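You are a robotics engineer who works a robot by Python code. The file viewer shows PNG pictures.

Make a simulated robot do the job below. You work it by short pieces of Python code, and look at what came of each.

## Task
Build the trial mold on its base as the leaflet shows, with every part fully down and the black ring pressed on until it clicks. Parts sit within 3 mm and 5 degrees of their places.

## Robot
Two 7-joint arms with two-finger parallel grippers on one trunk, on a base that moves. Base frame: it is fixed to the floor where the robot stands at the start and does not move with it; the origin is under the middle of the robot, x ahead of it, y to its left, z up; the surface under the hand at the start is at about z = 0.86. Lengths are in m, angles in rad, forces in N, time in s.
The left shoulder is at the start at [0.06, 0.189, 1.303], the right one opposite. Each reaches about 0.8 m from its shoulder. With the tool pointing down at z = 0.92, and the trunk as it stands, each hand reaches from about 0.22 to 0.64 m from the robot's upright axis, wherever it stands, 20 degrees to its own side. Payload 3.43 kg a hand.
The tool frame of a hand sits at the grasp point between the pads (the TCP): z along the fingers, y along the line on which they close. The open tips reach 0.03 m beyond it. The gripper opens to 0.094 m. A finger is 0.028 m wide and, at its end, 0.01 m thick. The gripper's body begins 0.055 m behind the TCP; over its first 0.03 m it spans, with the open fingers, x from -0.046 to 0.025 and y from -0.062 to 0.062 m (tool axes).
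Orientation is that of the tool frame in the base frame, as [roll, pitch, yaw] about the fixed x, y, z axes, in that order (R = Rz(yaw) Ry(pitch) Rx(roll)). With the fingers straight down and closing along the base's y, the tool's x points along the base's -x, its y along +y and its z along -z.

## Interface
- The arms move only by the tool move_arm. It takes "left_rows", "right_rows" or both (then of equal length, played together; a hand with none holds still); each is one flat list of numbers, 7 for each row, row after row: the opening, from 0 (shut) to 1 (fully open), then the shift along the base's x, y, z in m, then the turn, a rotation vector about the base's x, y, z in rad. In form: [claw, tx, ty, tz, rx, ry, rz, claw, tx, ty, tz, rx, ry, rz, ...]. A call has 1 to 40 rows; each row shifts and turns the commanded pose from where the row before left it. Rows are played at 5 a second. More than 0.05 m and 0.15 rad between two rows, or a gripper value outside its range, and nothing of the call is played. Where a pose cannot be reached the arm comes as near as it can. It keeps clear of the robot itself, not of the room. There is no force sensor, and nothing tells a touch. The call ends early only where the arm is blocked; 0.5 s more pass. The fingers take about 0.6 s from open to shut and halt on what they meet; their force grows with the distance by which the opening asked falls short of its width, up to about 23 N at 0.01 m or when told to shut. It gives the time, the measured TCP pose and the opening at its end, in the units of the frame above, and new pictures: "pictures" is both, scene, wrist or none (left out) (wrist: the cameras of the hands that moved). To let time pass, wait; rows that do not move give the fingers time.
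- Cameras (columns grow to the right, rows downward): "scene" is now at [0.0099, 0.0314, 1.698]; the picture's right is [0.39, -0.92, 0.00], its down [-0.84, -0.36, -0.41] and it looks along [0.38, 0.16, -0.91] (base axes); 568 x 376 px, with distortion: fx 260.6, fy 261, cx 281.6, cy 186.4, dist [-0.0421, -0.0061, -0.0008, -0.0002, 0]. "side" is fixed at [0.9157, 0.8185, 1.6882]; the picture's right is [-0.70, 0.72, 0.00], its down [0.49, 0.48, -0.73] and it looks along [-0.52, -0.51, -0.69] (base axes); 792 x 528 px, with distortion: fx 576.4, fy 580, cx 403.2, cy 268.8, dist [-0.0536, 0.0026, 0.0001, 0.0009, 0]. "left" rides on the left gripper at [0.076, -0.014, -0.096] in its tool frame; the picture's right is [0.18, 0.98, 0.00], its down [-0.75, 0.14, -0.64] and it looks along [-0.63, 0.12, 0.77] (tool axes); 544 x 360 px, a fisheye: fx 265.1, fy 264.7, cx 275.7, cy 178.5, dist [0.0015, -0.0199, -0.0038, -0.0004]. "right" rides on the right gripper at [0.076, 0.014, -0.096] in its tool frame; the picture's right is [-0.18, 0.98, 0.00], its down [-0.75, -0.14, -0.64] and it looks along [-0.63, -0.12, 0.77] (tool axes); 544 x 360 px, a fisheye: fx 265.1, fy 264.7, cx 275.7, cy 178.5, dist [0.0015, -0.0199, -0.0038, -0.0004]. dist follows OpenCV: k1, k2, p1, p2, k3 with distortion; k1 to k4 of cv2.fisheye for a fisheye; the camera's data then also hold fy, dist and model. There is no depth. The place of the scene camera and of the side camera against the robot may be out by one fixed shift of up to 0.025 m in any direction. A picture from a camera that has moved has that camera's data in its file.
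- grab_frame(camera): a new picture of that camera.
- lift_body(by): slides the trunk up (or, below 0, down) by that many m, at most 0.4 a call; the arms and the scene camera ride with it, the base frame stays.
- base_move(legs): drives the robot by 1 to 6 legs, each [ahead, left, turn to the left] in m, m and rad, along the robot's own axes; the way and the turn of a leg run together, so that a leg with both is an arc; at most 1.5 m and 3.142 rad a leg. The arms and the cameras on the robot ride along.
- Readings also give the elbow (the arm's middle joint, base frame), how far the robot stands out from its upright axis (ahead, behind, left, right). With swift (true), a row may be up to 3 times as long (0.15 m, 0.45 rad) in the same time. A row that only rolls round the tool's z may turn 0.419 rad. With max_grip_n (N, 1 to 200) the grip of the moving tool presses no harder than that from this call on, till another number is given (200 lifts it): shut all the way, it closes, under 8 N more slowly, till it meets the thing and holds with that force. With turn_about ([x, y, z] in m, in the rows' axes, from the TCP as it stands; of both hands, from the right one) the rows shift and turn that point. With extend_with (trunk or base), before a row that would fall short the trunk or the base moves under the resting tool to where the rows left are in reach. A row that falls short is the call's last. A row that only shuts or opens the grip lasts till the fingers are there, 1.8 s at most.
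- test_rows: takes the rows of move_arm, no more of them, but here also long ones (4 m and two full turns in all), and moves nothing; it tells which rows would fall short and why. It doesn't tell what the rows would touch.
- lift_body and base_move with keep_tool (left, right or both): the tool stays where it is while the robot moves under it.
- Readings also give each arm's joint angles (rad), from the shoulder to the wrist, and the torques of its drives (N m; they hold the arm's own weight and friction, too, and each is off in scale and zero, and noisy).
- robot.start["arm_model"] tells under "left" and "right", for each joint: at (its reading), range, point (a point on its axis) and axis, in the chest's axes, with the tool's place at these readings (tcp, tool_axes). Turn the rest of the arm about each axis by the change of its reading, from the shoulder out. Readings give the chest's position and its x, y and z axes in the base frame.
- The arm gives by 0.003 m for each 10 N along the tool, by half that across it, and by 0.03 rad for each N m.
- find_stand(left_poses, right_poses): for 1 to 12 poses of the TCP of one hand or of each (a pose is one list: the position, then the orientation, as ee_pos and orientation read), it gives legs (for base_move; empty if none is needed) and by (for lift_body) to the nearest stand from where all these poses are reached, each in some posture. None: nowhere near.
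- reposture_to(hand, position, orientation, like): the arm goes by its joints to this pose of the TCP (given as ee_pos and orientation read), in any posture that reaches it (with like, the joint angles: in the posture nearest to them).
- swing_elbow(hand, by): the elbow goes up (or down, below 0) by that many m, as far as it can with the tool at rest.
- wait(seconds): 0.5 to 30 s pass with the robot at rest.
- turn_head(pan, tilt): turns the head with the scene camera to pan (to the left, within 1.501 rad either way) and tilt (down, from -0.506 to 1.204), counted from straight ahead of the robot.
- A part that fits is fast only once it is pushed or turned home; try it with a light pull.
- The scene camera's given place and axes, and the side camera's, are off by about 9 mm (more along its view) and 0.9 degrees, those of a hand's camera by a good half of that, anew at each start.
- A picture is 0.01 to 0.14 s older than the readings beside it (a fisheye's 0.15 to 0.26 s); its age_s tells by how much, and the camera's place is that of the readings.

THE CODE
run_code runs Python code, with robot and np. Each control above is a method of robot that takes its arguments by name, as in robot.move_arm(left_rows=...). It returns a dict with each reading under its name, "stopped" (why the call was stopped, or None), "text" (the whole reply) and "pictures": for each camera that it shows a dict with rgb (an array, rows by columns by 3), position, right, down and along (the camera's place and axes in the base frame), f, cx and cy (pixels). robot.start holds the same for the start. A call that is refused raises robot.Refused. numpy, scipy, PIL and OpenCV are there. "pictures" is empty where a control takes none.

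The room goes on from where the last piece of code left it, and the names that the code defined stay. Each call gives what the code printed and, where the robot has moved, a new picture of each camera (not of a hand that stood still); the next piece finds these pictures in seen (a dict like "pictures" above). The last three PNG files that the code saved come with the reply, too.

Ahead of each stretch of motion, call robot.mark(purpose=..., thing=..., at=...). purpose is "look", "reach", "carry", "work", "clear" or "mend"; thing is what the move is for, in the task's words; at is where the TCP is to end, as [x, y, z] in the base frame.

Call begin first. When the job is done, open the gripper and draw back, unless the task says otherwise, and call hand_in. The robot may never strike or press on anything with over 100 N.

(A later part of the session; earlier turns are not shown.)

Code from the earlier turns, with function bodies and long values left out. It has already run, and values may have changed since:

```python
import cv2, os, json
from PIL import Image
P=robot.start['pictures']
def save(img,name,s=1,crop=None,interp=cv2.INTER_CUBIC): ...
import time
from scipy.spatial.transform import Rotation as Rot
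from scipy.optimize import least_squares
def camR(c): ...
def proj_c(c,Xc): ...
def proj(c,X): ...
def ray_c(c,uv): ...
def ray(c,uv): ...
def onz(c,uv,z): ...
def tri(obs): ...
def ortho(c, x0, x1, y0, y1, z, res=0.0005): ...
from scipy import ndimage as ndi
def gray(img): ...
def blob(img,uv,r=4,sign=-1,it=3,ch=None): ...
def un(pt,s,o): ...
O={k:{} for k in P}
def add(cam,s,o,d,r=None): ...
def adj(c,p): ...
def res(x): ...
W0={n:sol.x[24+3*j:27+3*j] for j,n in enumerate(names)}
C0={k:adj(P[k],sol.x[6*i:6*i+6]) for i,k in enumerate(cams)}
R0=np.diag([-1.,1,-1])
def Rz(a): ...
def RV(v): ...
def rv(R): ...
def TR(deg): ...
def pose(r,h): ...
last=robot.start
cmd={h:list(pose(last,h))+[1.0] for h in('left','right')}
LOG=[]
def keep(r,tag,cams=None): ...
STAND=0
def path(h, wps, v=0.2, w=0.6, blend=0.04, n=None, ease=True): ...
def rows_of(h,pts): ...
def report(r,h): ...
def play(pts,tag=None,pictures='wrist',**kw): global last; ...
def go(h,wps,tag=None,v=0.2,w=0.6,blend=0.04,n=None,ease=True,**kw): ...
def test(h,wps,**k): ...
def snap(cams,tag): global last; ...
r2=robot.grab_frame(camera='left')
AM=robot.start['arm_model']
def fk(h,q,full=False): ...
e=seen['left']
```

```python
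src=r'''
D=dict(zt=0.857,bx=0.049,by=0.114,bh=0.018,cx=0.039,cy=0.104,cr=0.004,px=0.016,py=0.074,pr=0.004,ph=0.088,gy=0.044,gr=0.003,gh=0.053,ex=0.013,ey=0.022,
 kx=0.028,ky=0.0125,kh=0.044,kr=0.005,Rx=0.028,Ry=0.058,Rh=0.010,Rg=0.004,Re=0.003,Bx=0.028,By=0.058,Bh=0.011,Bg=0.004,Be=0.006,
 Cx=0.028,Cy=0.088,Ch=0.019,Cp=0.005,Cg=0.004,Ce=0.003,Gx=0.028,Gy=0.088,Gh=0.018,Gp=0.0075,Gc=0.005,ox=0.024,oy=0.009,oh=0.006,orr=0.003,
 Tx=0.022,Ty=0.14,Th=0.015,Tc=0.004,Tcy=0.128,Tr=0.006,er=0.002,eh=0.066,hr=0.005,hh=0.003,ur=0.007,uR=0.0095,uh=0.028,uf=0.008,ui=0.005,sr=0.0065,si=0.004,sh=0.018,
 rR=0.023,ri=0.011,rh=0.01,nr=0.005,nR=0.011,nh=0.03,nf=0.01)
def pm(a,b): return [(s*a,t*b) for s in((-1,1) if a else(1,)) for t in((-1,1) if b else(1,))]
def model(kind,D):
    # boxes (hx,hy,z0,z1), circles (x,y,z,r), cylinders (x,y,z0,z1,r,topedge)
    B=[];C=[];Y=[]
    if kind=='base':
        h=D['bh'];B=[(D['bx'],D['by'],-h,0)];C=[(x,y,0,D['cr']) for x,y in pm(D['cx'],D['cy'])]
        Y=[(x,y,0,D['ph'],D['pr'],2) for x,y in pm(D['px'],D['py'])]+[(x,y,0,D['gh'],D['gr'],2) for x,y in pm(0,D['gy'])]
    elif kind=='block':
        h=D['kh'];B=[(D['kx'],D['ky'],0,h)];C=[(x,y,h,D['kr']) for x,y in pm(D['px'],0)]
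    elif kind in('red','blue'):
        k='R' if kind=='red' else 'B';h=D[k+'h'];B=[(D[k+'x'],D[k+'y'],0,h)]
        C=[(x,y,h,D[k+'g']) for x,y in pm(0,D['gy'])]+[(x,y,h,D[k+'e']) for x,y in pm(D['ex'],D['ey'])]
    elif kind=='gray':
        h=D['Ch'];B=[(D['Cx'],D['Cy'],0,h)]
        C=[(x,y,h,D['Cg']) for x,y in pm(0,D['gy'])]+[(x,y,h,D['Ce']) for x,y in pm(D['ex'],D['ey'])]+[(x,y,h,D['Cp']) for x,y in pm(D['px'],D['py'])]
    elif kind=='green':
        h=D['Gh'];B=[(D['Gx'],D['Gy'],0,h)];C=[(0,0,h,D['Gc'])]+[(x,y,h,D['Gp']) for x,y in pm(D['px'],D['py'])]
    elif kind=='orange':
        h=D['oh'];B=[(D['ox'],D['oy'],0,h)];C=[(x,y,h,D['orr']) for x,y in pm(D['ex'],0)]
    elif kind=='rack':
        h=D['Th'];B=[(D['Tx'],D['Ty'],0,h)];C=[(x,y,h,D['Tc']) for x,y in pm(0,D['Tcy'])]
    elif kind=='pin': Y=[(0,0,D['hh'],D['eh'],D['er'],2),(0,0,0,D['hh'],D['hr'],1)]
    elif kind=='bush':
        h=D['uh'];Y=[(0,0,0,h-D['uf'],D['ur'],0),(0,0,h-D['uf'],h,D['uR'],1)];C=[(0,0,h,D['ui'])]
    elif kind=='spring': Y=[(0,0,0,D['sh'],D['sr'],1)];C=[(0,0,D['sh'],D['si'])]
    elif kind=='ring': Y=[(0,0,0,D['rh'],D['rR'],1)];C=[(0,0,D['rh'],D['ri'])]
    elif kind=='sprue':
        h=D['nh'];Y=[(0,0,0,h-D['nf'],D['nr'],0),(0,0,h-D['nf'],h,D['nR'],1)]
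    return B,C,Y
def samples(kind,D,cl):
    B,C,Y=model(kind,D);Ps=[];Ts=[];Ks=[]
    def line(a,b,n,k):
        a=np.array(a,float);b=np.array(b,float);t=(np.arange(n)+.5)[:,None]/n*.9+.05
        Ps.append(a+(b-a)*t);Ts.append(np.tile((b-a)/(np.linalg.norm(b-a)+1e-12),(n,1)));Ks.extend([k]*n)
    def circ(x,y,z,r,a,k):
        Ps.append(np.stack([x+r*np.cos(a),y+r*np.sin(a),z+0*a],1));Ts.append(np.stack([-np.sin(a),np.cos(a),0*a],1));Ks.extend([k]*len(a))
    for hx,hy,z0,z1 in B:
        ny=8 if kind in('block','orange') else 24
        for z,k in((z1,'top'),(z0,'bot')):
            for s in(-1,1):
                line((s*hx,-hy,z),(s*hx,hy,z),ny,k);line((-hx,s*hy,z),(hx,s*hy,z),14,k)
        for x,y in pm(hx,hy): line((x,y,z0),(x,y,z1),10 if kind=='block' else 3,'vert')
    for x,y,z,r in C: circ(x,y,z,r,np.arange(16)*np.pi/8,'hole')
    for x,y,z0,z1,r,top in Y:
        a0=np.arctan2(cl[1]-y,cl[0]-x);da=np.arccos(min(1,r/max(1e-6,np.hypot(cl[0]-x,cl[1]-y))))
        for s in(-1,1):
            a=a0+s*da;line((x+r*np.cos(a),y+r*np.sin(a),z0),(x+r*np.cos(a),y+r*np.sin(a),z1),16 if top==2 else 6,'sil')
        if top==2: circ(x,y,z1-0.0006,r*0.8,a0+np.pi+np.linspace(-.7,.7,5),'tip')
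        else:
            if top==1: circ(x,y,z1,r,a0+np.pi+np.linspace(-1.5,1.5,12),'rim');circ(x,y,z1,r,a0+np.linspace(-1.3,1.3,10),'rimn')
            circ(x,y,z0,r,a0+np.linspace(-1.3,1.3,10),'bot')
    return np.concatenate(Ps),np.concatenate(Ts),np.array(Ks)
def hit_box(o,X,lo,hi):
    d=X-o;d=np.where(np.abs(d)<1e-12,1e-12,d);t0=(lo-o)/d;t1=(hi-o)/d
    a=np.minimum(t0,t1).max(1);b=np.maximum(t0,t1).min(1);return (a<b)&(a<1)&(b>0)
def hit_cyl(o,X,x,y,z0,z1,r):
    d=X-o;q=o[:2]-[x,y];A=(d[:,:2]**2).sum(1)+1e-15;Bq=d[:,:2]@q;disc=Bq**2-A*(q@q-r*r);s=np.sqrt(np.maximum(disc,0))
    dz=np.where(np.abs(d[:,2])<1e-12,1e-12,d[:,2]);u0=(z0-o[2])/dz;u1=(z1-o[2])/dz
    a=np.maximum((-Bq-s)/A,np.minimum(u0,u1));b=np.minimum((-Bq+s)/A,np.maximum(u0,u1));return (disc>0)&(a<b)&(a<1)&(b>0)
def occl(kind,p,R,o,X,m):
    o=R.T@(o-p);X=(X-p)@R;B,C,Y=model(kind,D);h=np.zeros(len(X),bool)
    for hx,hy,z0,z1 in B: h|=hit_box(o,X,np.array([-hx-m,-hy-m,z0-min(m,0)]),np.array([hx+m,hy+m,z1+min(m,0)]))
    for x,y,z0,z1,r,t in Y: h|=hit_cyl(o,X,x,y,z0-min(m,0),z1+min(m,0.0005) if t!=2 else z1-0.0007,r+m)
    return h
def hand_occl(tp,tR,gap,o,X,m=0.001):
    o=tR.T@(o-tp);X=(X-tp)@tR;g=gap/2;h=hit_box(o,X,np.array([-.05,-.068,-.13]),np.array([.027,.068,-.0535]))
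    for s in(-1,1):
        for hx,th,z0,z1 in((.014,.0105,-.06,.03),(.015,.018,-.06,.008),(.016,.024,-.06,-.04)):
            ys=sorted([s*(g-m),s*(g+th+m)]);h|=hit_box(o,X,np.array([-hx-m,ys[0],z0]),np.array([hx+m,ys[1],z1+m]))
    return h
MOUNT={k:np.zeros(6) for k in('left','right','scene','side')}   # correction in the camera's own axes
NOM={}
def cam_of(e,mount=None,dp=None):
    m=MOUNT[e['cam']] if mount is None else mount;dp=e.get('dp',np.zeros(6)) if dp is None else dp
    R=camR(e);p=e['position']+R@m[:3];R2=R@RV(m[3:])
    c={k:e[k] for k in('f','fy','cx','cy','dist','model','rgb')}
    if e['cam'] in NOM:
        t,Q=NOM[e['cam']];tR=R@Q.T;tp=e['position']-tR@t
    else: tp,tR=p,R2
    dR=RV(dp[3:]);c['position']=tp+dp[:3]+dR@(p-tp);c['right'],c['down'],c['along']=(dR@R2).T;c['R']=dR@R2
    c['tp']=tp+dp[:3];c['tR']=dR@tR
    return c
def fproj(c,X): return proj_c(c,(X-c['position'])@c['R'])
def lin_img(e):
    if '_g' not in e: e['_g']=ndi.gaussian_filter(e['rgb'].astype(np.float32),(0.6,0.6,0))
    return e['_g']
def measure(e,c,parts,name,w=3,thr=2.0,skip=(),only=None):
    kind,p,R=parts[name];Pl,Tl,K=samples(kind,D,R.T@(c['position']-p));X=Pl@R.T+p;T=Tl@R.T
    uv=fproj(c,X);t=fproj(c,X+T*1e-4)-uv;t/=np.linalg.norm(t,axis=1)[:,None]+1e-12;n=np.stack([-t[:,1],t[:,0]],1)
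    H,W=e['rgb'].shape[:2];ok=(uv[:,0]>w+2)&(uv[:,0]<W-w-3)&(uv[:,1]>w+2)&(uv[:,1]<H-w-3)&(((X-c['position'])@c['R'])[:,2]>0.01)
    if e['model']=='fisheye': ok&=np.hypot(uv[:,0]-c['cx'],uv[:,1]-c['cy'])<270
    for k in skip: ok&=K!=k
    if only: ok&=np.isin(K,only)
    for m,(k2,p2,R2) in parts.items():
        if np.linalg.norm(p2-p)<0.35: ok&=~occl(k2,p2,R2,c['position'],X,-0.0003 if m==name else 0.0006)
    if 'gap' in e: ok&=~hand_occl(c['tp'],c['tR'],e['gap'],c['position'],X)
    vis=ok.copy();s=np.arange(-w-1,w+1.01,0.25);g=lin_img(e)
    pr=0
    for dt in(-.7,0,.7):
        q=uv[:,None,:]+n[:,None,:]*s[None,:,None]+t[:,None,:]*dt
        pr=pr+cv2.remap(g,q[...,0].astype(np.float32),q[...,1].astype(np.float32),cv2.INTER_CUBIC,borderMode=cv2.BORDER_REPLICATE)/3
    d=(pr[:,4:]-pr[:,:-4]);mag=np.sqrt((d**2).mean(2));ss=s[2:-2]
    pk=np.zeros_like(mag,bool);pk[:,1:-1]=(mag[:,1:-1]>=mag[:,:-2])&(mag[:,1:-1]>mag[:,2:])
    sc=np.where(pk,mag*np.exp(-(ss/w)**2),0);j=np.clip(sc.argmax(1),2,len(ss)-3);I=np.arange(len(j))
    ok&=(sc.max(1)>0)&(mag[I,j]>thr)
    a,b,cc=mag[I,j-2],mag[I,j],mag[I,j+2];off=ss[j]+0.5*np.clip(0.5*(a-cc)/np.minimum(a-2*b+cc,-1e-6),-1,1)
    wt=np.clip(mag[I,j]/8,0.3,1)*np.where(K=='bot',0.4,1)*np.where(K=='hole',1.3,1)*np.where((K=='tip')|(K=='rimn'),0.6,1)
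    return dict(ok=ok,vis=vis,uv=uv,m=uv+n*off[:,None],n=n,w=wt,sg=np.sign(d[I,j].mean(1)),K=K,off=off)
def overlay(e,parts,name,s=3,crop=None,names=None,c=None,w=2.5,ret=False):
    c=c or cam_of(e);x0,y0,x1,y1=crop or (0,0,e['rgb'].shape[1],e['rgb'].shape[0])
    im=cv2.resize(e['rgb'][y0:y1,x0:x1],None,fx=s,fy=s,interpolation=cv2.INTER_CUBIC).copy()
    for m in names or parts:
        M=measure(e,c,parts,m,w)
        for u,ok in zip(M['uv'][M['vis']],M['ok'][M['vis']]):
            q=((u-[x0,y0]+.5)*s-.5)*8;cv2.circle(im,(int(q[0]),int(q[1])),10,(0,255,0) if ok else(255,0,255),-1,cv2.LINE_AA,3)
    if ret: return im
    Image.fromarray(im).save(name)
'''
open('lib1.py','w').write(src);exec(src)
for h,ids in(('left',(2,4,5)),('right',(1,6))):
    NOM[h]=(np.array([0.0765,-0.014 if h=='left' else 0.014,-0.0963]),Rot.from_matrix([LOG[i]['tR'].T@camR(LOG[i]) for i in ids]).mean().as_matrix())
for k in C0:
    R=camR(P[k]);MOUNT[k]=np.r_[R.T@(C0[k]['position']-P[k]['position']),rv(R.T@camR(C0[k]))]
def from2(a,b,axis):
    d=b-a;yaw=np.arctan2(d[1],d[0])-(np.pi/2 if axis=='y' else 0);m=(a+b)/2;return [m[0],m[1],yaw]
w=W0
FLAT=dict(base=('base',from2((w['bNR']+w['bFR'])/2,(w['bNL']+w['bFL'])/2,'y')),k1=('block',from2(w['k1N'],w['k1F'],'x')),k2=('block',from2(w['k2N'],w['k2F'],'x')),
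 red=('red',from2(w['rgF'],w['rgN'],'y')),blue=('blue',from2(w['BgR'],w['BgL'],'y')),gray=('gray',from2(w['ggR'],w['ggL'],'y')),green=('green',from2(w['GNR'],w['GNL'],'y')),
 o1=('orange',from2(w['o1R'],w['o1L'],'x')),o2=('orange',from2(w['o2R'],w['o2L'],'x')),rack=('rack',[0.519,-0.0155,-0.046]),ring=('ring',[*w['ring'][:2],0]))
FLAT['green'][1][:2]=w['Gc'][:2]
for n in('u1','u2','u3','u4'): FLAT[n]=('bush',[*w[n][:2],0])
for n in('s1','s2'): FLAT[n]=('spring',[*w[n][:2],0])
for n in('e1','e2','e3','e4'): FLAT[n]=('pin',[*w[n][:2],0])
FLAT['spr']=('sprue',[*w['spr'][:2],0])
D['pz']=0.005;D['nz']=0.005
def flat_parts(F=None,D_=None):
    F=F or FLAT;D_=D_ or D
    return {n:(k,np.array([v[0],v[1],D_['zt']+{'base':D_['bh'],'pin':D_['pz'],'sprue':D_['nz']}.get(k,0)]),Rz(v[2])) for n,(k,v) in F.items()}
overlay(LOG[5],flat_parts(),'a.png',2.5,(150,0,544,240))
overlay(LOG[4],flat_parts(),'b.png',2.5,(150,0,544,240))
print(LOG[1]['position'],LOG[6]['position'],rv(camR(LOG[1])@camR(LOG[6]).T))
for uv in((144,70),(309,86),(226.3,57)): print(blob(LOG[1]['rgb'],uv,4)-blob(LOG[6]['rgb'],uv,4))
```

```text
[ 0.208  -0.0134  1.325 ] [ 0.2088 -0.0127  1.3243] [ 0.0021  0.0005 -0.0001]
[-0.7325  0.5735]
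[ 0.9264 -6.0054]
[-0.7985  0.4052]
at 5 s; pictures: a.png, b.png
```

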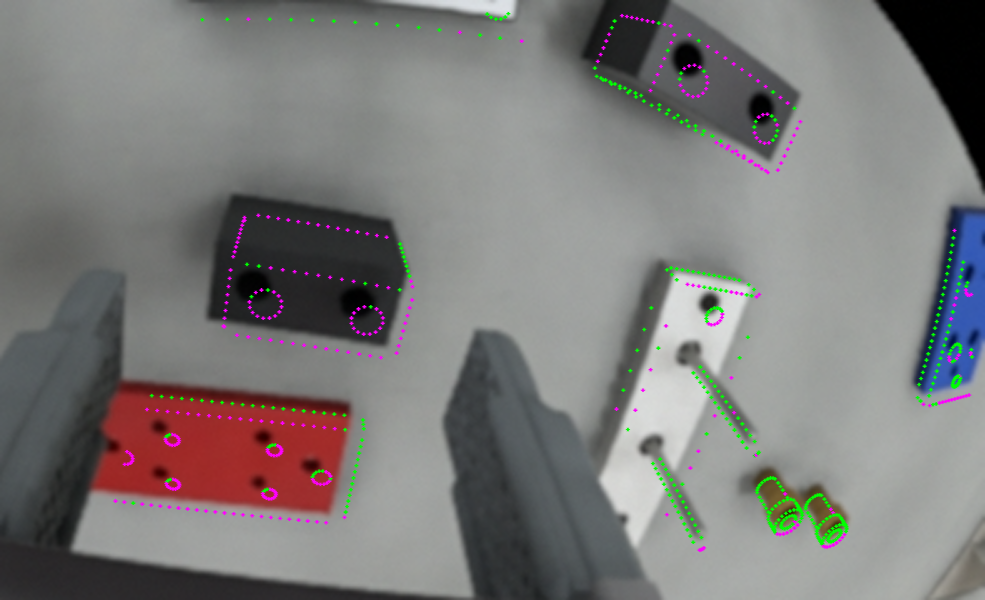

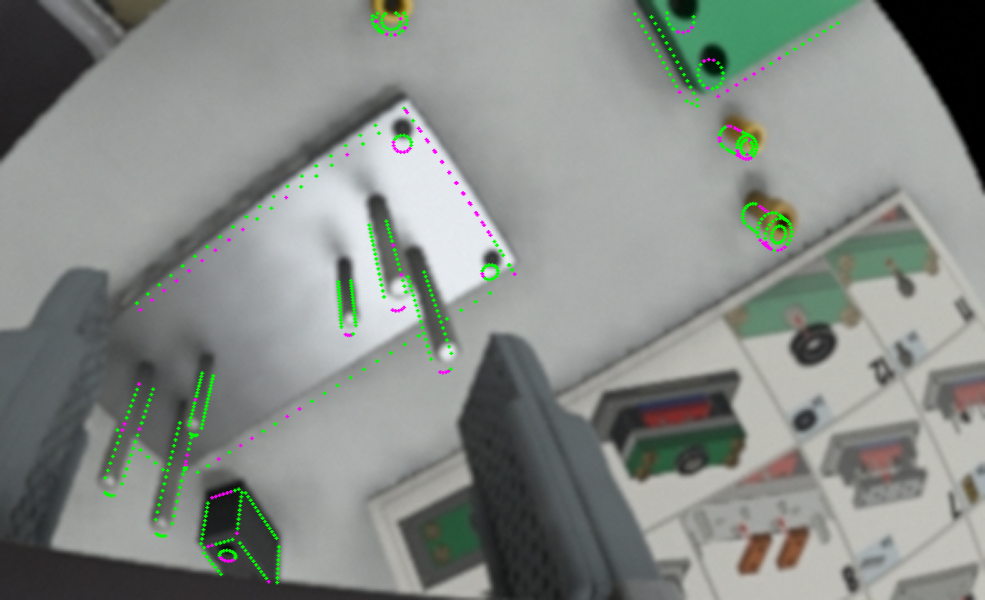

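```python
OB={0:O['scene'],1:O['right'],2:O['left'],3:O['side']}
def addp(i,s,o,d,r=None):
    for n,p in d.items():
        q=un(p,s,o);OB.setdefault(i,{})[n]=blob(LOG[i]['rgb'],q,r) if r else np.array(q)
addp(4,2.5,(0,0),dict(bNL=(778,128),bFL=(867,259),k2N=(601,548),rgN=(251,460)),6)
addp(4,2.5,(0,0),dict(tNL=(774,286),tFL=(821,351),tgL=(725,318),tgR=(568,424),tNR=(484,481),tFR=(536,521),GFR=(1089,60),s1=(1129,137),u3=(1158,221)))
addp(5,4,(170,0),dict(k1N=(325,457),k1F=(492,483),k2N=(1020,94),k2F=(1138,173)),9)
addp(5,4,(170,0),dict(rackL=(1054,485),rgF=(418,744),reFL=(341,699),reFR=(333,771),reNL=(175,683),reNR=(176,756)),5)
addp(5,4,(170,0),dict(e4=(1123,697),e3=(1041,851),u1=(1180,820),u2=(1256,843)))
def pointBA(OB):
    names=sorted({n for k in OB for n in OB[k] if sum(n in OB[j] for j in OB)>=2});cams=list(MOUNT)
    X0=np.array([W0[n] for n in names])
    def res(x):
        X=x[24:].reshape(-1,3);r=[]
        for i in OB:
            e=LOG[i];k=cams.index(e['cam']);c=cam_of(e,x[6*k:6*k+6]);idx=[j for j,n in enumerate(names) if n in OB[i]]
            r.append((fproj(c,X[idx])-np.array([OB[i][names[j]] for j in idx])).ravel()/0.3)
        for i,k in enumerate(cams):
            sp,sr=(0.004,0.006) if k in('left','right') else (0.015,0.01)
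            r.append(x[6*i:6*i+3]/sp);r.append(x[6*i+3:6*i+6]/sr)
        return np.concatenate(r)
    sol=least_squares(res,np.r_[np.concatenate([MOUNT[k] for k in cams]),X0.ravel()],loss='soft_l1',x_scale='jac')
    cov=np.linalg.inv(sol.jac.T@sol.jac);sd=np.sqrt(np.diag(cov))
    for i,k in enumerate(cams): MOUNT[k]=sol.x[6*i:6*i+6];print(k,MOUNT[k],sd[6*i:6*i+6])
    for j,n in enumerate(names): W0[n]=sol.x[24+3*j:27+3*j]
    for i in OB: print(i,np.round(np.median([np.linalg.norm(fproj(cam_of(LOG[i]),W0[n])[0]-OB[i][n]) for n in OB[i] if n in names]),2),end='; ')
def fproj(c,X): return proj_c(c,(np.atleast_2d(X)-c['position'])@c['R'])
pointBA(OB)
print()
for n in('k1N','k1F','k2N','k2F','bNL','bFL','bNR','bFR','tNL','tFL','tNR','tFR','tgL','tgR','rgN','rgF','e4','rackL','Gc','ggL','o2L'): print(n,W0[n])
```

```text
left [ 0.009  -0.0023  0.0013 -0.002  -0.0039  0.0034] [0.0013 0.0022 0.0026 0.0021 0.0028 0.0024]
right [0.0018 0.0043 0.     0.0005 0.0019 0.0029] [0.0013 0.0028 0.0025 0.0029 0.0027 0.0025]
scene [ 0.0065 -0.008  -0.0173  0.0077  0.0088  0.0051] [0.0034 0.0045 0.0036 0.0046 0.0036 0.0029]
side [-0.0128  0.0076 -0.0143  0.0075 -0.0024  0.0142] [0.0039 0.0046 0.0044 0.0028 0.003  0.0022]
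0 0.18; 1 0.17; 2 0.24; 3 0.12; 4 0.38; 5 0.18; 
k1N [0.3524 0.1268 0.897 ]
k1F [0.3845 0.121  0.8971]
k2N [0.4801 0.2088 0.8965]
k2F [0.511  0.1992 0.8965]
bNL [0.3532 0.4352 0.8689]
bFL [0.4328 0.4318 0.8689]
bNR [0.3442 0.2241 0.8704]
bFR [0.4233 0.2208 0.8707]
tNL [0.375  0.4046 0.9586]
tFL [0.4081 0.4027 0.9572]
tNR [0.3687 0.2549 0.96  ]
tFR [0.4008 0.2536 0.9592]
tgL [0.3903 0.3732 0.9237]
tgR [0.3865 0.2837 0.9248]
rgN [0.2811 0.0345 0.8627]
rgF [0.3696 0.0225 0.8628]
e4 [0.5299 0.0882 0.9226]
rackL [0.5309 0.1126 0.8669]
Gc [0.3898 0.6601 0.8692]
ggL [ 0.3132 -0.1476  0.8723]
o2L [0.292  0.7588 0.8565]
at 5 s; pictures: none, as the robot has not moved
```

```python
def draw_fingers(e,s=4,crop=(30,70,470,250),mount=None):
    c=cam_of(e,mount);x0,y0,x1,y1=crop
    im=cv2.resize(np.clip(255*(e['rgb'][y0:y1,x0:x1]/255.)**0.7,0,255).astype(np.uint8),None,fx=s,fy=s,interpolation=cv2.INTER_CUBIC).copy()
    g=e['gap']/2
    for sg in(-1,1):
        for a,b in(((.014,sg*g,-.05),(.014,sg*g,.03)),((-.014,sg*g,-.05),(-.014,sg*g,.03)),((.014,sg*g,.03),(-.014,sg*g,.03)),((.014,sg*g,.03),(.014,sg*(g+.01),.03))):
            X=(np.array(a)+np.linspace(0,1,17)[:,None]*(np.array(b)-np.array(a)))@c['tR'].T+c['tp']
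            for u in fproj(c,X):
                q=((u-[x0,y0]+.5)*s-.5)*8;cv2.circle(im,(int(q[0]),int(q[1])),10,(0,255,0),-1,cv2.LINE_AA,3)
    return im
Image.fromarray(draw_fingers(LOG[1],3.3,(80,80,450,260))).save('a.png')
Image.fromarray(draw_fingers(LOG[5],3.6,(100,90,440,260))).save('b.png')
```

```text
at 5 s; pictures: a.png, b.png
```

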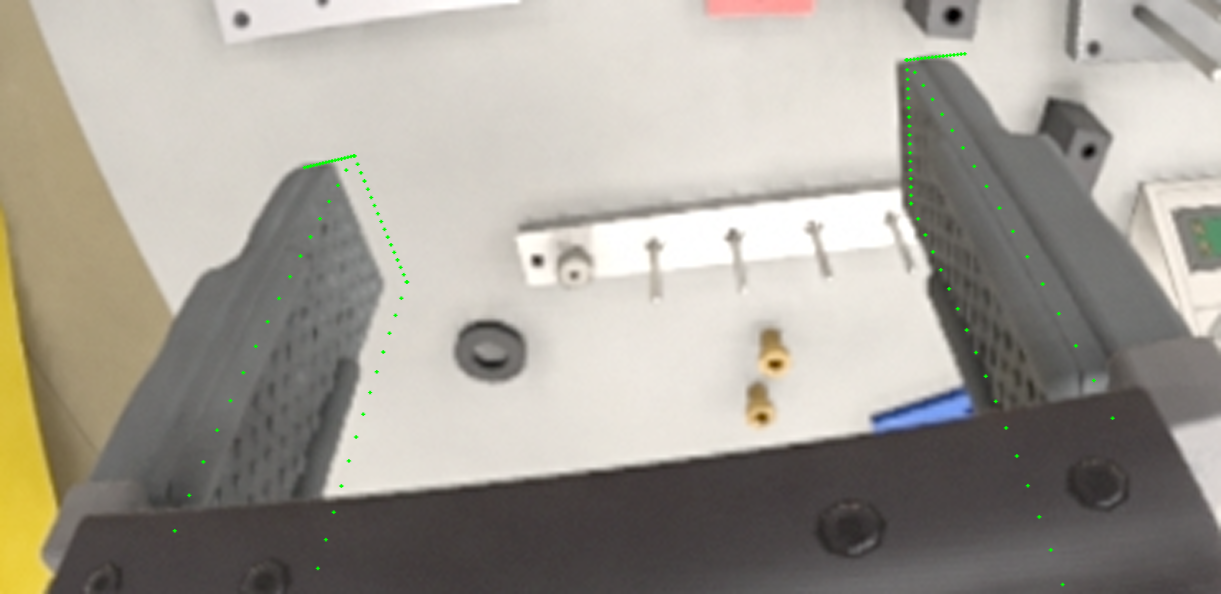

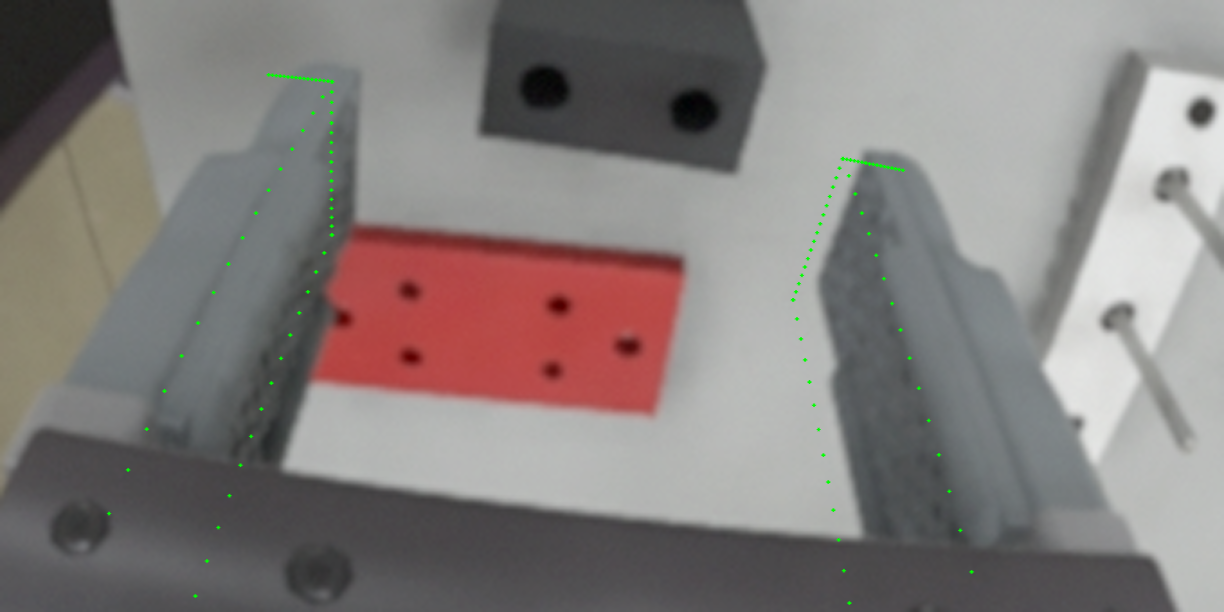

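```python
FO={1:[((1,-1),un((331,163),3.3,(80,80))),((-1,-1),un((384,284),3.3,(80,80))),((1,1),un((898,62),3.3,(80,80))),((-1,1),un((903,203),3.3,(80,80)))],
    5:[((1,-1),un((361,68),3.6,(100,90))),((-1,-1),un((356,212),3.6,(100,90))),((1,1),un((864,151),3.6,(100,90))),((-1,1),un((820,282),3.6,(100,90)))]}
FO[2]=[((1,-1),un((555,263),3,(0,20))),((1,1),un((1063,346),3,(0,20))),((-1,1),un((1020,455),3,(0,20)))]
def finger_res(mounts,hw=0.0135,dg=0.,zt=0.03):
    r=[]
    for i,L in FO.items():
        e=LOG[i];c=cam_of(e,mounts[e['cam']]);g={5:0.0765}.get(i,e['gap'])/2+dg
        X=np.array([(sx*hw,sy*g,zt) for (sx,sy),_ in L])@c['tR'].T+c['tp']
        r.append((fproj(c,X)-np.array([u for _,u in L])).ravel())
    return np.concatenate(r)
def pointBA(OB,sp_=0.0007,sr_=0.002):
    names=sorted({n for k in OB for n in OB[k] if sum(n in OB[j] for j in OB)>=2});cams=list(MOUNT);ids=list(OB)
    X0=np.array([W0[n] for n in names]);n0=26+6*len(ids)
    def res(x):
        X=x[n0:].reshape(-1,3);r=[];ms={k:x[6*i:6*i+6] for i,k in enumerate(cams)}
        for a,i in enumerate(ids):
            e=LOG[i];dp=x[26+6*a:32+6*a];c=cam_of(e,ms[e['cam']],dp);idx=[j for j,n in enumerate(names) if n in OB[i]]
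            r.append((fproj(c,X[idx])-np.array([OB[i][names[j]] for j in idx])).ravel()/0.25);r+=[dp[:3]/sp_,dp[3:]/sr_]
        for k in cams:
            sp,sr=(0.004,0.006) if k in('left','right') else (0.015,0.01)
            r+=[ms[k][:3]/sp,ms[k][3:]/sr]
        r+=[finger_res(ms,0.0135+x[24],x[25])/0.8,x[24:26]/0.0005]
        return np.concatenate(r)
    sol=least_squares(res,np.r_[np.concatenate([MOUNT[k] for k in cams]),np.zeros(n0-24),X0.ravel()],loss='soft_l1',x_scale='jac')
    cov=np.linalg.inv(sol.jac.T@sol.jac);sd=np.sqrt(np.diag(cov));print('cost',sol.cost,sol.x[24:26])
    for i,k in enumerate(cams): MOUNT[k]=sol.x[6*i:6*i+6];print(k,MOUNT[k]*1e3,sd[6*i:6*i+6]*1e3)
    for j,n in enumerate(names): W0[n]=sol.x[n0+3*j:n0+3+3*j]
    for a,i in enumerate(ids):
        LOG[i]['dp']=sol.x[26+6*a:32+6*a]
        print(i,(LOG[i]['dp']*1e3).round(1),np.round(np.median([np.linalg.norm(fproj(cam_of(LOG[i]),W0[n])[0]-OB[i][n]) for n in OB[i] if n in names]),2))
    print(finger_res(MOUNT,0.0135+sol.x[24],sol.x[25]).round(1))
pointBA(OB,1e-5,1e-5)
pointBA(OB)
for n in('k1N','k1F','k2N','k2F','bNL','bFL','bNR','bFR','tNL','tFL','tNR','tFR','tgL','tgR','rgN','rgF','e4','rackL','Gc','ggL','o2L'): print(n,W0[n])
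```

```text
cost 130.20519384593098 [0.0001 0.0016]
left [ 4.3548  1.0731 -2.9366  2.3472  1.566   4.889 ] [0.415  0.374  1.1127 1.6975 1.8645 1.1402]
right [ 3.9353  4.1566 -1.9909  0.8807  6.3136  3.6695] [0.5204 0.4005 0.9997 2.0951 2.1791 0.9818]
scene [  6.4758  -6.3737 -13.377   10.988    5.5618   4.3928] [2.8149 3.4562 1.5051 3.9144 3.0572 1.8021]
side [-8.1364 -5.3825 -3.2962  2.3092 -3.9646 12.5223] [2.809  2.6485 1.9932 1.986  2.2029 1.3879]
0 [ 0. -0.  0.  0. -0. -0.] 0.16
1 [-0. -0.  0.  0.  0.  0.] 0.16
2 [-0.  0. -0.  0.  0. -0.] 0.2
3 [ 0. -0.  0. -0. -0. -0.] 0.13
4 [ 0. -0.  0. -0. -0. -0.] 0.77
5 [-0.  0. -0.  0.  0.  0.] 0.16
[ 1.3  0.   0.9 -0.2 -0.6  0.8 -0.7 -0.2 -1.1  0.7 -0.6  1.5  0.5 -0.4 -0.8  0.4 -1.1  0.3  0.1 -1.  -0.  -0.9]
cost 78.48308490211272 [-0.0001  0.0011]
left [ 3.9458  0.9728 -1.9681  2.5248  2.7857  1.2755] [0.4725 0.525  1.55   2.6681 2.766  2.266 ]
right [3.6795 3.7263 0.804  0.9745 8.8524 2.3696] [0.5824 0.5407 1.4655 3.0402 3.2736 2.4118]
scene [ 8.445  -6.9749 -9.566  10.0789  3.043   1.9819] [3.0027 3.6407 2.2196 4.5682 3.7145 2.9812]
side [-12.0223  -3.3231  -1.3514   4.0274  -0.734    6.0992] [3.2387 3.9128 2.7518 3.5853 3.1732 2.8762]
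0 [ 0.  -0.   0.   0.  -0.3 -0.1] 0.18
1 [-0.2  0.3  0.3  0.4  0.1  0.5] 0.14
2 [-0.8 -0.3  1.   0.4  3.7 -0.9] 0.09
3 [ 0.  -0.   0.  -0.2 -0.  -0.1] 0.09
4 [ 0.6 -0.6 -0.8 -2.6 -1.  -2.3] 0.19
5 [ 0.3  0.6 -0.4  0.4 -0.6  2.8] 0.09
[ 0.3 -0.2 -0.1 -0.2 -0.1  0.7 -0.3 -0.1 -0.   0.6  0.1  1.2  0.6 -0.1 -0.8  0.4 -0.2  0.   0.3 -0.6  0.  -0.8]
k1N [0.3494 0.1295 0.9047]
k1F [0.3809 0.124  0.9047]
k2N [0.4743 0.2108 0.9042]
k2F [0.5051 0.2017 0.9037]
bNL [0.3488 0.4328 0.8784]
bFL [0.427  0.4297 0.878 ]
bNR [0.3406 0.2249 0.8795]
bFR [0.4189 0.2224 0.8791]
tNL [0.3706 0.4023 0.9667]
tFL [0.4031 0.4005 0.9651]
tNR [0.3653 0.2551 0.9672]
tFR [0.3967 0.2541 0.9663]
tgL [0.3858 0.3716 0.9323]
tgR [0.3825 0.2838 0.9327]
rgN [0.2799 0.0385 0.8708]
rgF [0.3671 0.0272 0.8702]
e4 [0.5245 0.0923 0.929 ]
rackL [0.5254 0.1166 0.8744]
Gc [0.3833 0.6548 0.8796]
ggL [ 0.3125 -0.1402  0.8789]
o2L [0.2863 0.7518 0.8678]
at 5 s; pictures: none, as the robot has not moved
```

```python
src2=r'''
POSE={}   # key -> dict(kind,mode,v)
BIAS={k:np.zeros(1) for k in MOUNT}
SDP={}    # stand corrections x,y,yaw
class Track(dict):
    def __init__(s,d): dict.__init__(s,d);s.used=set()
    def __getitem__(s,k): s.used.add(k);return dict.__getitem__(s,k)
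def cam_e(e):
    c=cam_of(e)
    s=SDP.get(e['stand'])
    if s is not None and e['cam']!='side':
        Q=Rz(s[2]);o=np.array([.38,.32,0]);t=np.array([s[0],s[1],0])
        for k in('position','tp'): c[k]=Q@(c[k]-o)+o+t
        for k in('R','tR','right','down','along'): c[k]=Q@c[k]
    return c
def wpose(key,c=None,D_=None):
    D_=D_ or D;q=POSE[key];v=q['v'];k=q['kind']
    if q['mode']=='flat':
        ex={'base':'bh','pin':'pz','sprue':'nz'}.get(k)
        return k,np.array([v[0],v[1],D_['zt']+(D_[ex] if ex else 0)+v[2]]),RV([v[3],v[4],0])@Rz(v[5])
    if q['mode']=='held': return k,c['tp']+c['tR']@v[:3],c['tR']@RV(v[3:])@q['Q']
    if q['mode']=='mold':
        _,p,R=wpose('base',c,D_);return k,p+R@v[:3],R@RV([v[3],v[4],0])@Rz(v[5])
def parts_of(e,c=None):
    c=c or cam_e(e);return {n:wpose(k,c) for n,k in e['state'].items()}
DSIG={}
def bundle(ids,dims=(),poses=None,mounts=(),dps=True,w=(3,2,1.5),names=None,sp=0.0007,sr=0.002,sig=0.5,stands=(),priors=None,verbose=True,skip=(),bias=True,its=2):
    # poses: key -> list of free indices ; priors: key -> (v0,sigma6)
    var=[]
    for k in dims: var.append((D,k,1e-5,D[k] if k not in DSIG else DSIG[k][0],0.003 if k not in DSIG else DSIG[k][1],('D',k)))
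    for k,idx in (poses or {}).items():
        for j in idx:
            pr=(priors or {}).get(k);var.append((POSE[k]['v'],j,1e-5,POSE[k]['v'][j] if pr is None else pr[0][j],(0.02 if j<3 else 0.2) if pr is None else pr[1][j],('P',k)))
    for k in mounts:
        for j in range(6): var.append((MOUNT[k],j,1e-5,0,((0.004,0.006) if k in('left','right') else(0.015,0.01))[j//3],('M',k)))
    if bias:
        for k in {LOG[i]['cam'] for i in ids}&set(mounts): var.append((BIAS[k],0,1e-2,0,0.3,('M',k)))
    for s in stands:
        SDP.setdefault(s,np.zeros(3))
        for j in range(3): var.append((SDP[s],j,1e-5,0,0.01,('S',s)))
    if dps:
        for i in ids:
            LOG[i]['dp']=np.array(LOG[i].get('dp',np.zeros(6)));f=0.01 if LOG[i]['cam']=='side' else 1
            for j in range(6): var.append((LOG[i]['dp'],j,1e-5,0,f*(sp,sr)[j//3],('E',i)))
    N=len(var)
    for ww in w:
        blocks=[]
        for i in ids:
            e=LOG[i];c=cam_e(e);ps=parts_of(e,c)
            for n,key in e['state'].items():
                if names and n not in names or n in e.get('ignore',()): continue
                M=measure(e,c,ps,n,ww,skip=tuple(skip)+tuple(SKIP.get(POSE[key]['kind'],())))
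                if M['ok'].sum()<4: continue
                T=Track(D);wpose(key,c,T);samples(POSE[key]['kind'],T,np.array([1.,1,1]))
                tags={('D',k) for k in T.used}|{('P',key),('M',e['cam']),('E',i),('S',e['stand'])}|({('P','base')} if POSE[key]['mode']=='mold' else set())
                blocks.append((i,n,key,M,[j for j,a in enumerate(var) if a[5] in tags]))
        def rb(b):
            i,n,key,M,_=b;e=LOG[i];c=cam_e(e);k,p,R=wpose(key,c);ok=M['ok']
            X=samples(k,D,R.T@(c['position']-p))[0][ok]@R.T+p
            return ((fproj(c,X)-M['m'][ok])*M['n'][ok]).sum(1)-BIAS[e['cam']][0]*M['sg'][ok]
        for it in range(its):
            H=np.diag([1/a[4]**2 for a in var]);g=np.array([(a[0][a[1]]-a[3])/a[4]**2 for a in var]);st=[]
            for b in blocks:
                r=rb(b);J=np.zeros((len(r),len(b[4])))
                for a,j in enumerate(b[4]):
                    o,k,h=var[j][:3];o[k]+=h;J[:,a]=(rb(b)-r)/h;o[k]-=h
                wt=(b[3]['w'][b[3]['ok']]/sig)**2/(1+(r/(0.25*ww))**2)*0.4
                H[np.ix_(b[4],b[4])]+=J.T@(J*wt[:,None]);g[b[4]]+=J.T@(wt*r);st.append((b[0],b[1],len(r),np.median(np.abs(r))))
            if N:
                dx=-np.linalg.solve(H,g)
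                for a,d in zip(var,dx): a[0][a[1]]+=d
    sd=np.sqrt(np.diag(np.linalg.inv(H))) if N else []
    if verbose:
        for i in ids: print(i,LOG[i]['cam'],(LOG[i].get('dp',np.zeros(6))*1e3).round(1),' '.join(f'{n}:{m}/{r:.2f}' for j,n,m,r in st if j==i) if verbose>1 else np.round(np.median([r for j,n,m,r in st if j==i] or [0]),2))
        if dims: print(' '.join(f'{a[1]}={D[a[1]]*1e3:.2f}({s*1e3:.2f})' for a,s in zip(var,sd) if a[5][0]=='D'))
        for k in mounts: print(k,(MOUNT[k]*1e3).round(2),BIAS[k].round(2))
        for s in stands: print('stand',s,SDP[s]*1e3)
    return {t:np.array([s for a,s in zip(var,sd) if a[5]==t]) for t in {a[5] for a in var}}
SKIP={}
def ov(i,name='a.png',s=3,crop=None,names=None,ret=False):
    e=LOG[i];c=cam_e(e);return overlay(e,parts_of(e,c),name,s,crop,names,c,ret=ret)
'''
# finger terms are added inside bundle
src2=src2.replace("            if N:\n","""            fj=[j for j,a in enumerate(var) if a[5] in(('M','left'),('M','right')) and a[0] is not BIAS[a[5][1]]]
            if fj:
                fr=lambda:finger_res(MOUNT,0.0134,0.001)/0.7;r=fr();J=np.zeros((len(r),len(fj)))
                for a,j in enumerate(fj):
                    o,k,h=var[j][:3];o[k]+=h;J[:,a]=(fr()-r)/h;o[k]-=h
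                H[np.ix_(fj,fj)]+=J.T@J;g[fj]+=J.T@r
            if N:
""")
open('lib2.py','w').write(src2);exec(src2)
w=W0
F=dict(base=('base',from2((w['bNR']+w['bFR'])/2,(w['bNL']+w['bFL'])/2,'y')),k1=('block',from2(w['k1N'],w['k1F'],'x')),k2=('block',from2(w['k2N'],w['k2F'],'x')),
 red=('red',from2(w['rgF'],w['rgN'],'y')),blue=('blue',from2(w['BgR'],w['BgL'],'y')),gray=('gray',from2(w['ggR'],w['ggL'],'y')),green=('green',from2(w['GNR'],w['GNL'],'y')),
 o1=('orange',from2(w['o1R'],w['o1L'],'x')),o2=('orange',from2(w['o2R'],w['o2L'],'x')),rack=('rack',[0.519,w['rackL'][1]-0.128,-0.046]),ring=('ring',[*w['ring'][:2],0]))
F['green'][1][:2]=w['Gc'][:2];F['green'][1][2]=from2(w['GNR'],w['GNL'],'y')[2]
for n in('u1','u2','u3','u4'): F[n]=('bush',[*w[n][:2],0])
for n in('s1','s2'): F[n]=('spring',[*w[n][:2],0])
for n in('e1','e2','e3','e4'): F[n]=('pin',[*w[n][:2],0])
F['spr']=('sprue',[*w['spr'][:2],0])
for n,(k,v) in F.items(): POSE[n]=dict(kind=k,mode='flat',v=np.array([v[0],v[1],0,0,0,v[2]]))
STATE={n:n for n in F}
for e in LOG: e['state']=dict(STATE)
D['zt']=0.8605
LOG[0]['ignore']=('green','o2','u4','u1','ring','spr','e1','e2','e3','rack')
def freeflat(ns): return {n:[0,1] if POSE[n]['kind'] in('pin','bush','spring','ring','sprue') else [0,1,5] for n in ns}
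t0=time.time()
sd=bundle([0,1,2,3,4,5],dims=list(D),poses=freeflat(F),mounts=list(MOUNT),w=(3,2.5,2,1.5),verbose=1)
print(time.time()-t0)
ov(5,'a.png',3,(150,0,544,240));ov(3,'b.png',4,(160,160,500,410))
```

```text
0 scene [ 0.  -0.   0.   0.2 -0.5 -0.2] 0.17
1 right [0.2 0.2 0.5 0.8 0.3 0.5] 0.16
2 left [-0.9 -0.2  0.7 -1.8  1.2 -1.9] 0.3
3 side [ 0. -0.  0. -0. -0. -0.] 0.15
4 left [ 0.7 -0.9 -0.6 -1.2 -0.9 -2.3] 0.2
5 left [ 0.   1.  -0.6  0.1 -3.6  2.3] 0.18
zt=859.70(0.82) bx=49.05(0.17) by=113.32(0.23) bh=18.79(0.34) cx=38.90(0.14) cy=103.98(0.21) cr=4.50(0.09) px=15.97(0.06) py=74.07(0.14) pr=4.83(0.07) ph=85.17(0.61) gy=43.98(0.11) gr=3.84(0.10) gh=54.06(0.76) ex=12.98(0.08) ey=21.99(0.09) kx=28.72(0.10) ky=13.78(0.09) kh=44.66(0.33) kr=5.19(0.07) Rx=29.09(0.13) Ry=56.78(0.17) Rh=9.84(0.35) Rg=3.89(0.11) Re=3.28(0.08) Bx=29.09(0.18) By=56.87(0.25) Bh=11.45(0.39) Bg=4.18(0.19) Be=6.11(0.14) Cx=28.93(0.18) Cy=87.92(0.29) Ch=17.85(0.46) Cp=4.80(0.12) Cg=3.92(0.17) Ce=3.41(0.12) Gx=29.02(0.16) Gy=88.08(0.23) Gh=20.99(0.37) Gp=8.20(0.11) Gc=5.99(0.24) ox=23.09(0.19) oy=10.05(0.18) oh=8.83(0.42) orr=3.26(0.12) Tx=20.37(0.18) Ty=136.13(0.40) Th=14.17(0.38) Tc=4.51(0.20) Tcy=125.37(0.38) Tr=6.00(3.00) er=3.09(0.09) eh=66.00(2.15) hr=5.00(3.00) hh=3.00(3.00) ur=7.94(0.16) uR=10.85(0.12) uh=29.07(0.33) uf=8.82(0.85) ui=5.04(0.11) sr=4.81(0.15) si=4.44(0.13) sh=20.62(0.39) rR=25.55(0.27) ri=12.07(0.33) rh=11.10(0.55) nr=6.54(1.10) nR=12.14(0.27) nh=29.56(2.15) nf=10.18(1.81) pz=5.00(2.15) nz=4.56(2.15)
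left [ 3.48  0.81 -1.77  1.62  5.08  3.76] [0.16]
right [3.73 4.09 1.22 3.44 8.2  3.33] [0.07]
scene [ 8.89 -4.09 -9.24 12.9   2.88  3.07] [-0.02]
side [-10.1   -8.97  -0.67  -0.85  -2.51   8.75] [-0.02]
35.62513852119446
at 5 s; pictures: a.png, b.png
```

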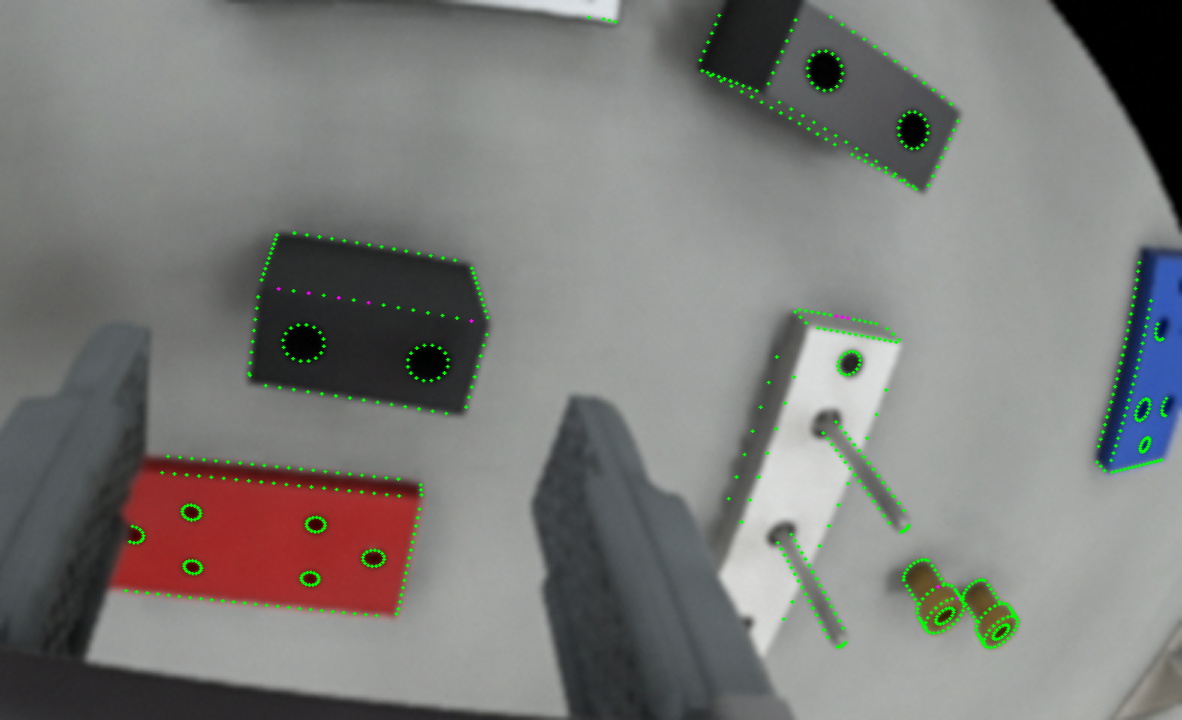

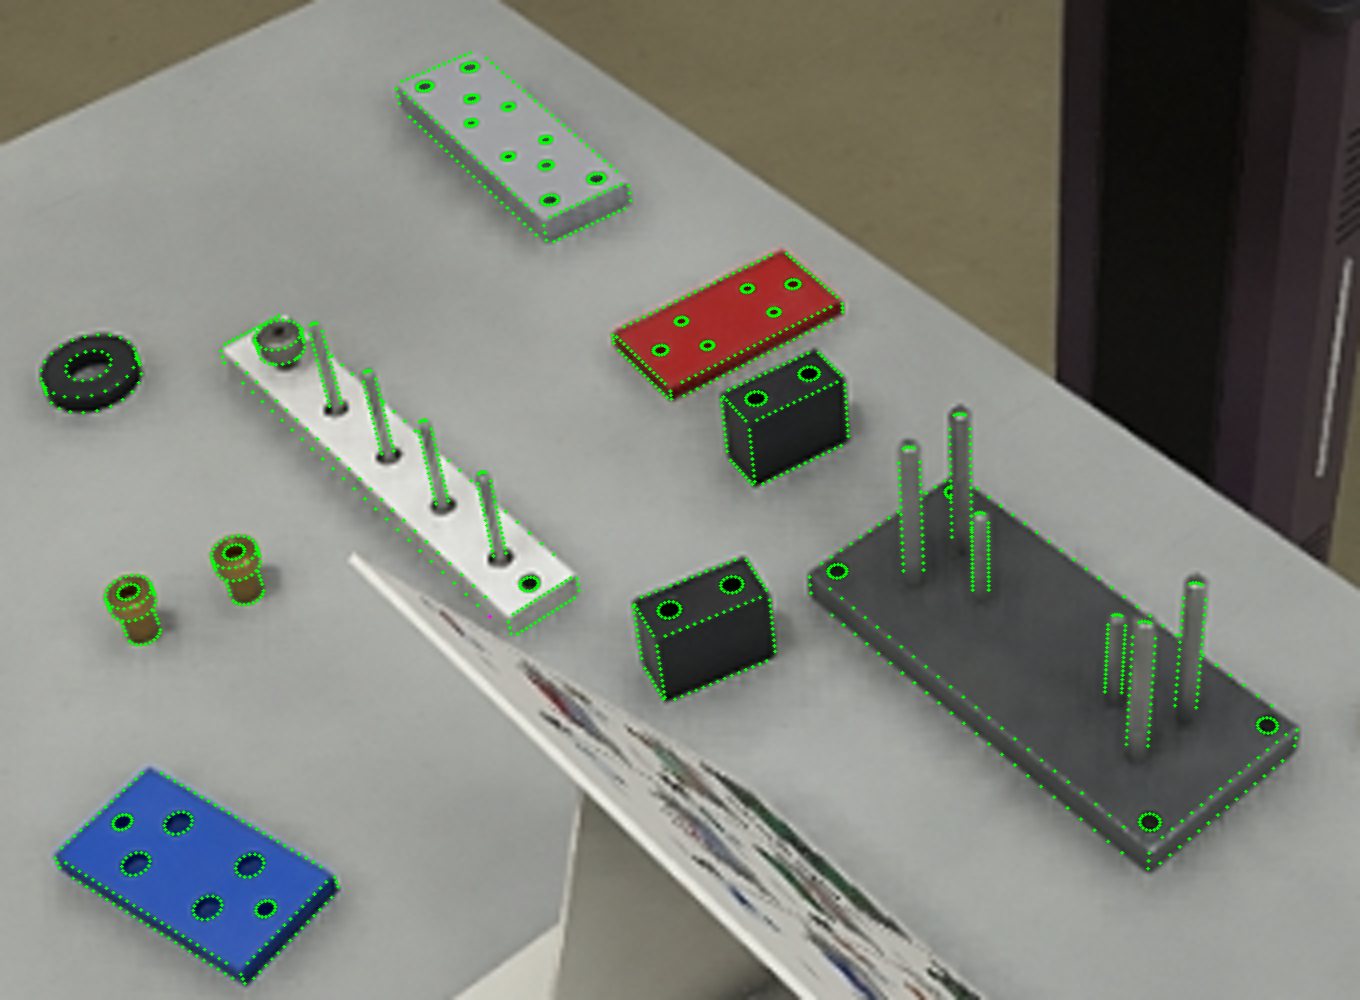

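```python
for k,v in dict(px=.016,py=.074,gy=.044,ex=.013,ey=.022,cx=.039,cy=.104).items(): D[k]=v;DSIG[k]=(v,0.00002)
def yawdeg(R): return np.degrees(np.arctan2(-R[1,0],-R[0,0]))
def tocmd(i,p,R):
    # commanded pose that should bring the real tool (as measured in picture i) to p,R
    e=LOG[i];c=cam_e(e);return np.array(p)+(e['cmd'][0]-c['tp']),(e['cmd'][1]@c['tR'].T)@R
def tool(i):
    c=cam_e(LOG[i]);e=LOG[i];print(f"pic {i} tool",c['tp'],'yaw %.2f'%yawdeg(c['tR']),'tilt mrad',(np.cross([0,0,-1],c['tR'][:,2])*1e3).round(1)[:2],'vs cmd mm',((c['tp']-e['cmd'][0])*1e3).round(1),(rv(c['tR']@e['cmd'][1].T)*1e3).round(1),'gap',e['gap'])
_keep=keep
def keep(r,tag,cams=None):
    n=len(LOG);_keep(r,tag,cams)
    for e in LOG[n:]: e['state']=dict(STATE)
for i in(2,4,5): tool(i) if i>2 else None
v=POSE['k1']['v'];print(v,np.degrees(v[5]),POSE['base']['v'],np.degrees(POSE['base']['v'][5]))
p,R=tocmd(5,(v[0],v[1],D['zt']+D['kh']+0.03-0.023),TR(np.degrees(v[5])-90))
r=go('left',[(p+[0,0,0.04],R,0.074),(p,R,None)],v=0.12)
i=snap('left','at k1 open')
sd=bundle([i],w=(4,2,1.5),verbose=2);tool(i)
ov(i,'a.png',2.5,(100,0,544,240))
```

```text
pic 4 tool [0.3349 0.3888 1.0711] yaw -50.06 tilt mrad [-0.2  3. ] vs cmd mm [-0.1 -1.2  1.1] [-0.2  3.  -1. ] gap 0.0849
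pic 5 tool [0.3633 0.1387 0.9871] yaw -100.37 tilt mrad [-0.2 -0.1] vs cmd mm [-0.7 -1.3  2.1] [-0.2 -0.1  0.6] gap 0.0772
[ 0.3652  0.1268  0.      0.      0.     -0.1826] -10.460269613652164 [ 0.3841  0.3274  0.      0.      0.     -0.0413] -2.3652713674921
time: 7.3
left_ee_pos: [0.3753, 0.1249, 0.9277]
left_orientation: [3.071, 0.004, 1.389]
left_finger_gap: 0.0741
left_joint angles: [-0.201, 0.853, 0.504, 1.831, -0.009, -0.122, -1.543]
left_joint torques: [-0.98, -13.01, -6.26, -0.31, 0.15, -0.31, -0.05]
left_elbow: [0.3363, 0.1335, 1.4047]
right_ee_pos: [0.2888, -0.0292, 1.2277]
right_orientation: [-3.14, -0.003, 3.14]
right_finger_gap: 0.0941
right_joint angles: [-0.62, 0.019, 0.173, 2.208, -0.002, 0.742, 0.621]
right_joint torques: [-0.36, -7.57, -9.67, -5.54, 0.03, 0.12, -0.01]
right_elbow: [0.1165, -0.1496, 1.607]
left joints allow a turn about the tool's z of: [1.396, -6.283]
trunk travel left (down, up): [-0.876, 0.114]
robot x, y, heading: [0.0048, 0.0028, -0.003]
stands out: [0.429, 0.23, 0.267, 0.28]
chest position: [0.0051, 0.0001, 1.3013]
chest axes: [[1.0, -0.0002, -0.003], [0.0002, 1.0, -0.0004], [0.003, 0.0004, 1.0]]
head pan, tilt: [0.401, 1.15]
stopped in row 6 (left hand): the arm was blocked; the commanded pose is now the measured one
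t=7.3 left pos [0.3753 0.1249 0.9277] err mm [ 9.4 -3.2 18.5] rot mrad [-16.9 -68.8   1.5] gap 0.0741 stopped stopped in row 6 (left hand): the arm was blocked; the commanded pose is now the measured one
  pic 8 left at k1 open
8 left [ 0.1 -1.5 -0.1 -0.5  0.3  0. ] k1:6/0.42 k2:73/0.54 red:9/0.46 blue:11/1.05 rack:41/0.77 u1:40/1.10 u2:38/0.76 e3:15/0.20 e4:19/1.15
pic 8 tool [0.375  0.1244 0.9285] yaw -100.32 tilt mrad [-18.4 -68.9] vs cmd mm [ 9.1 -3.7 19.2] [-18.7 -69.    3.3] gap 0.0741
at 7 s; pictures: scene, left, side, a.png
```

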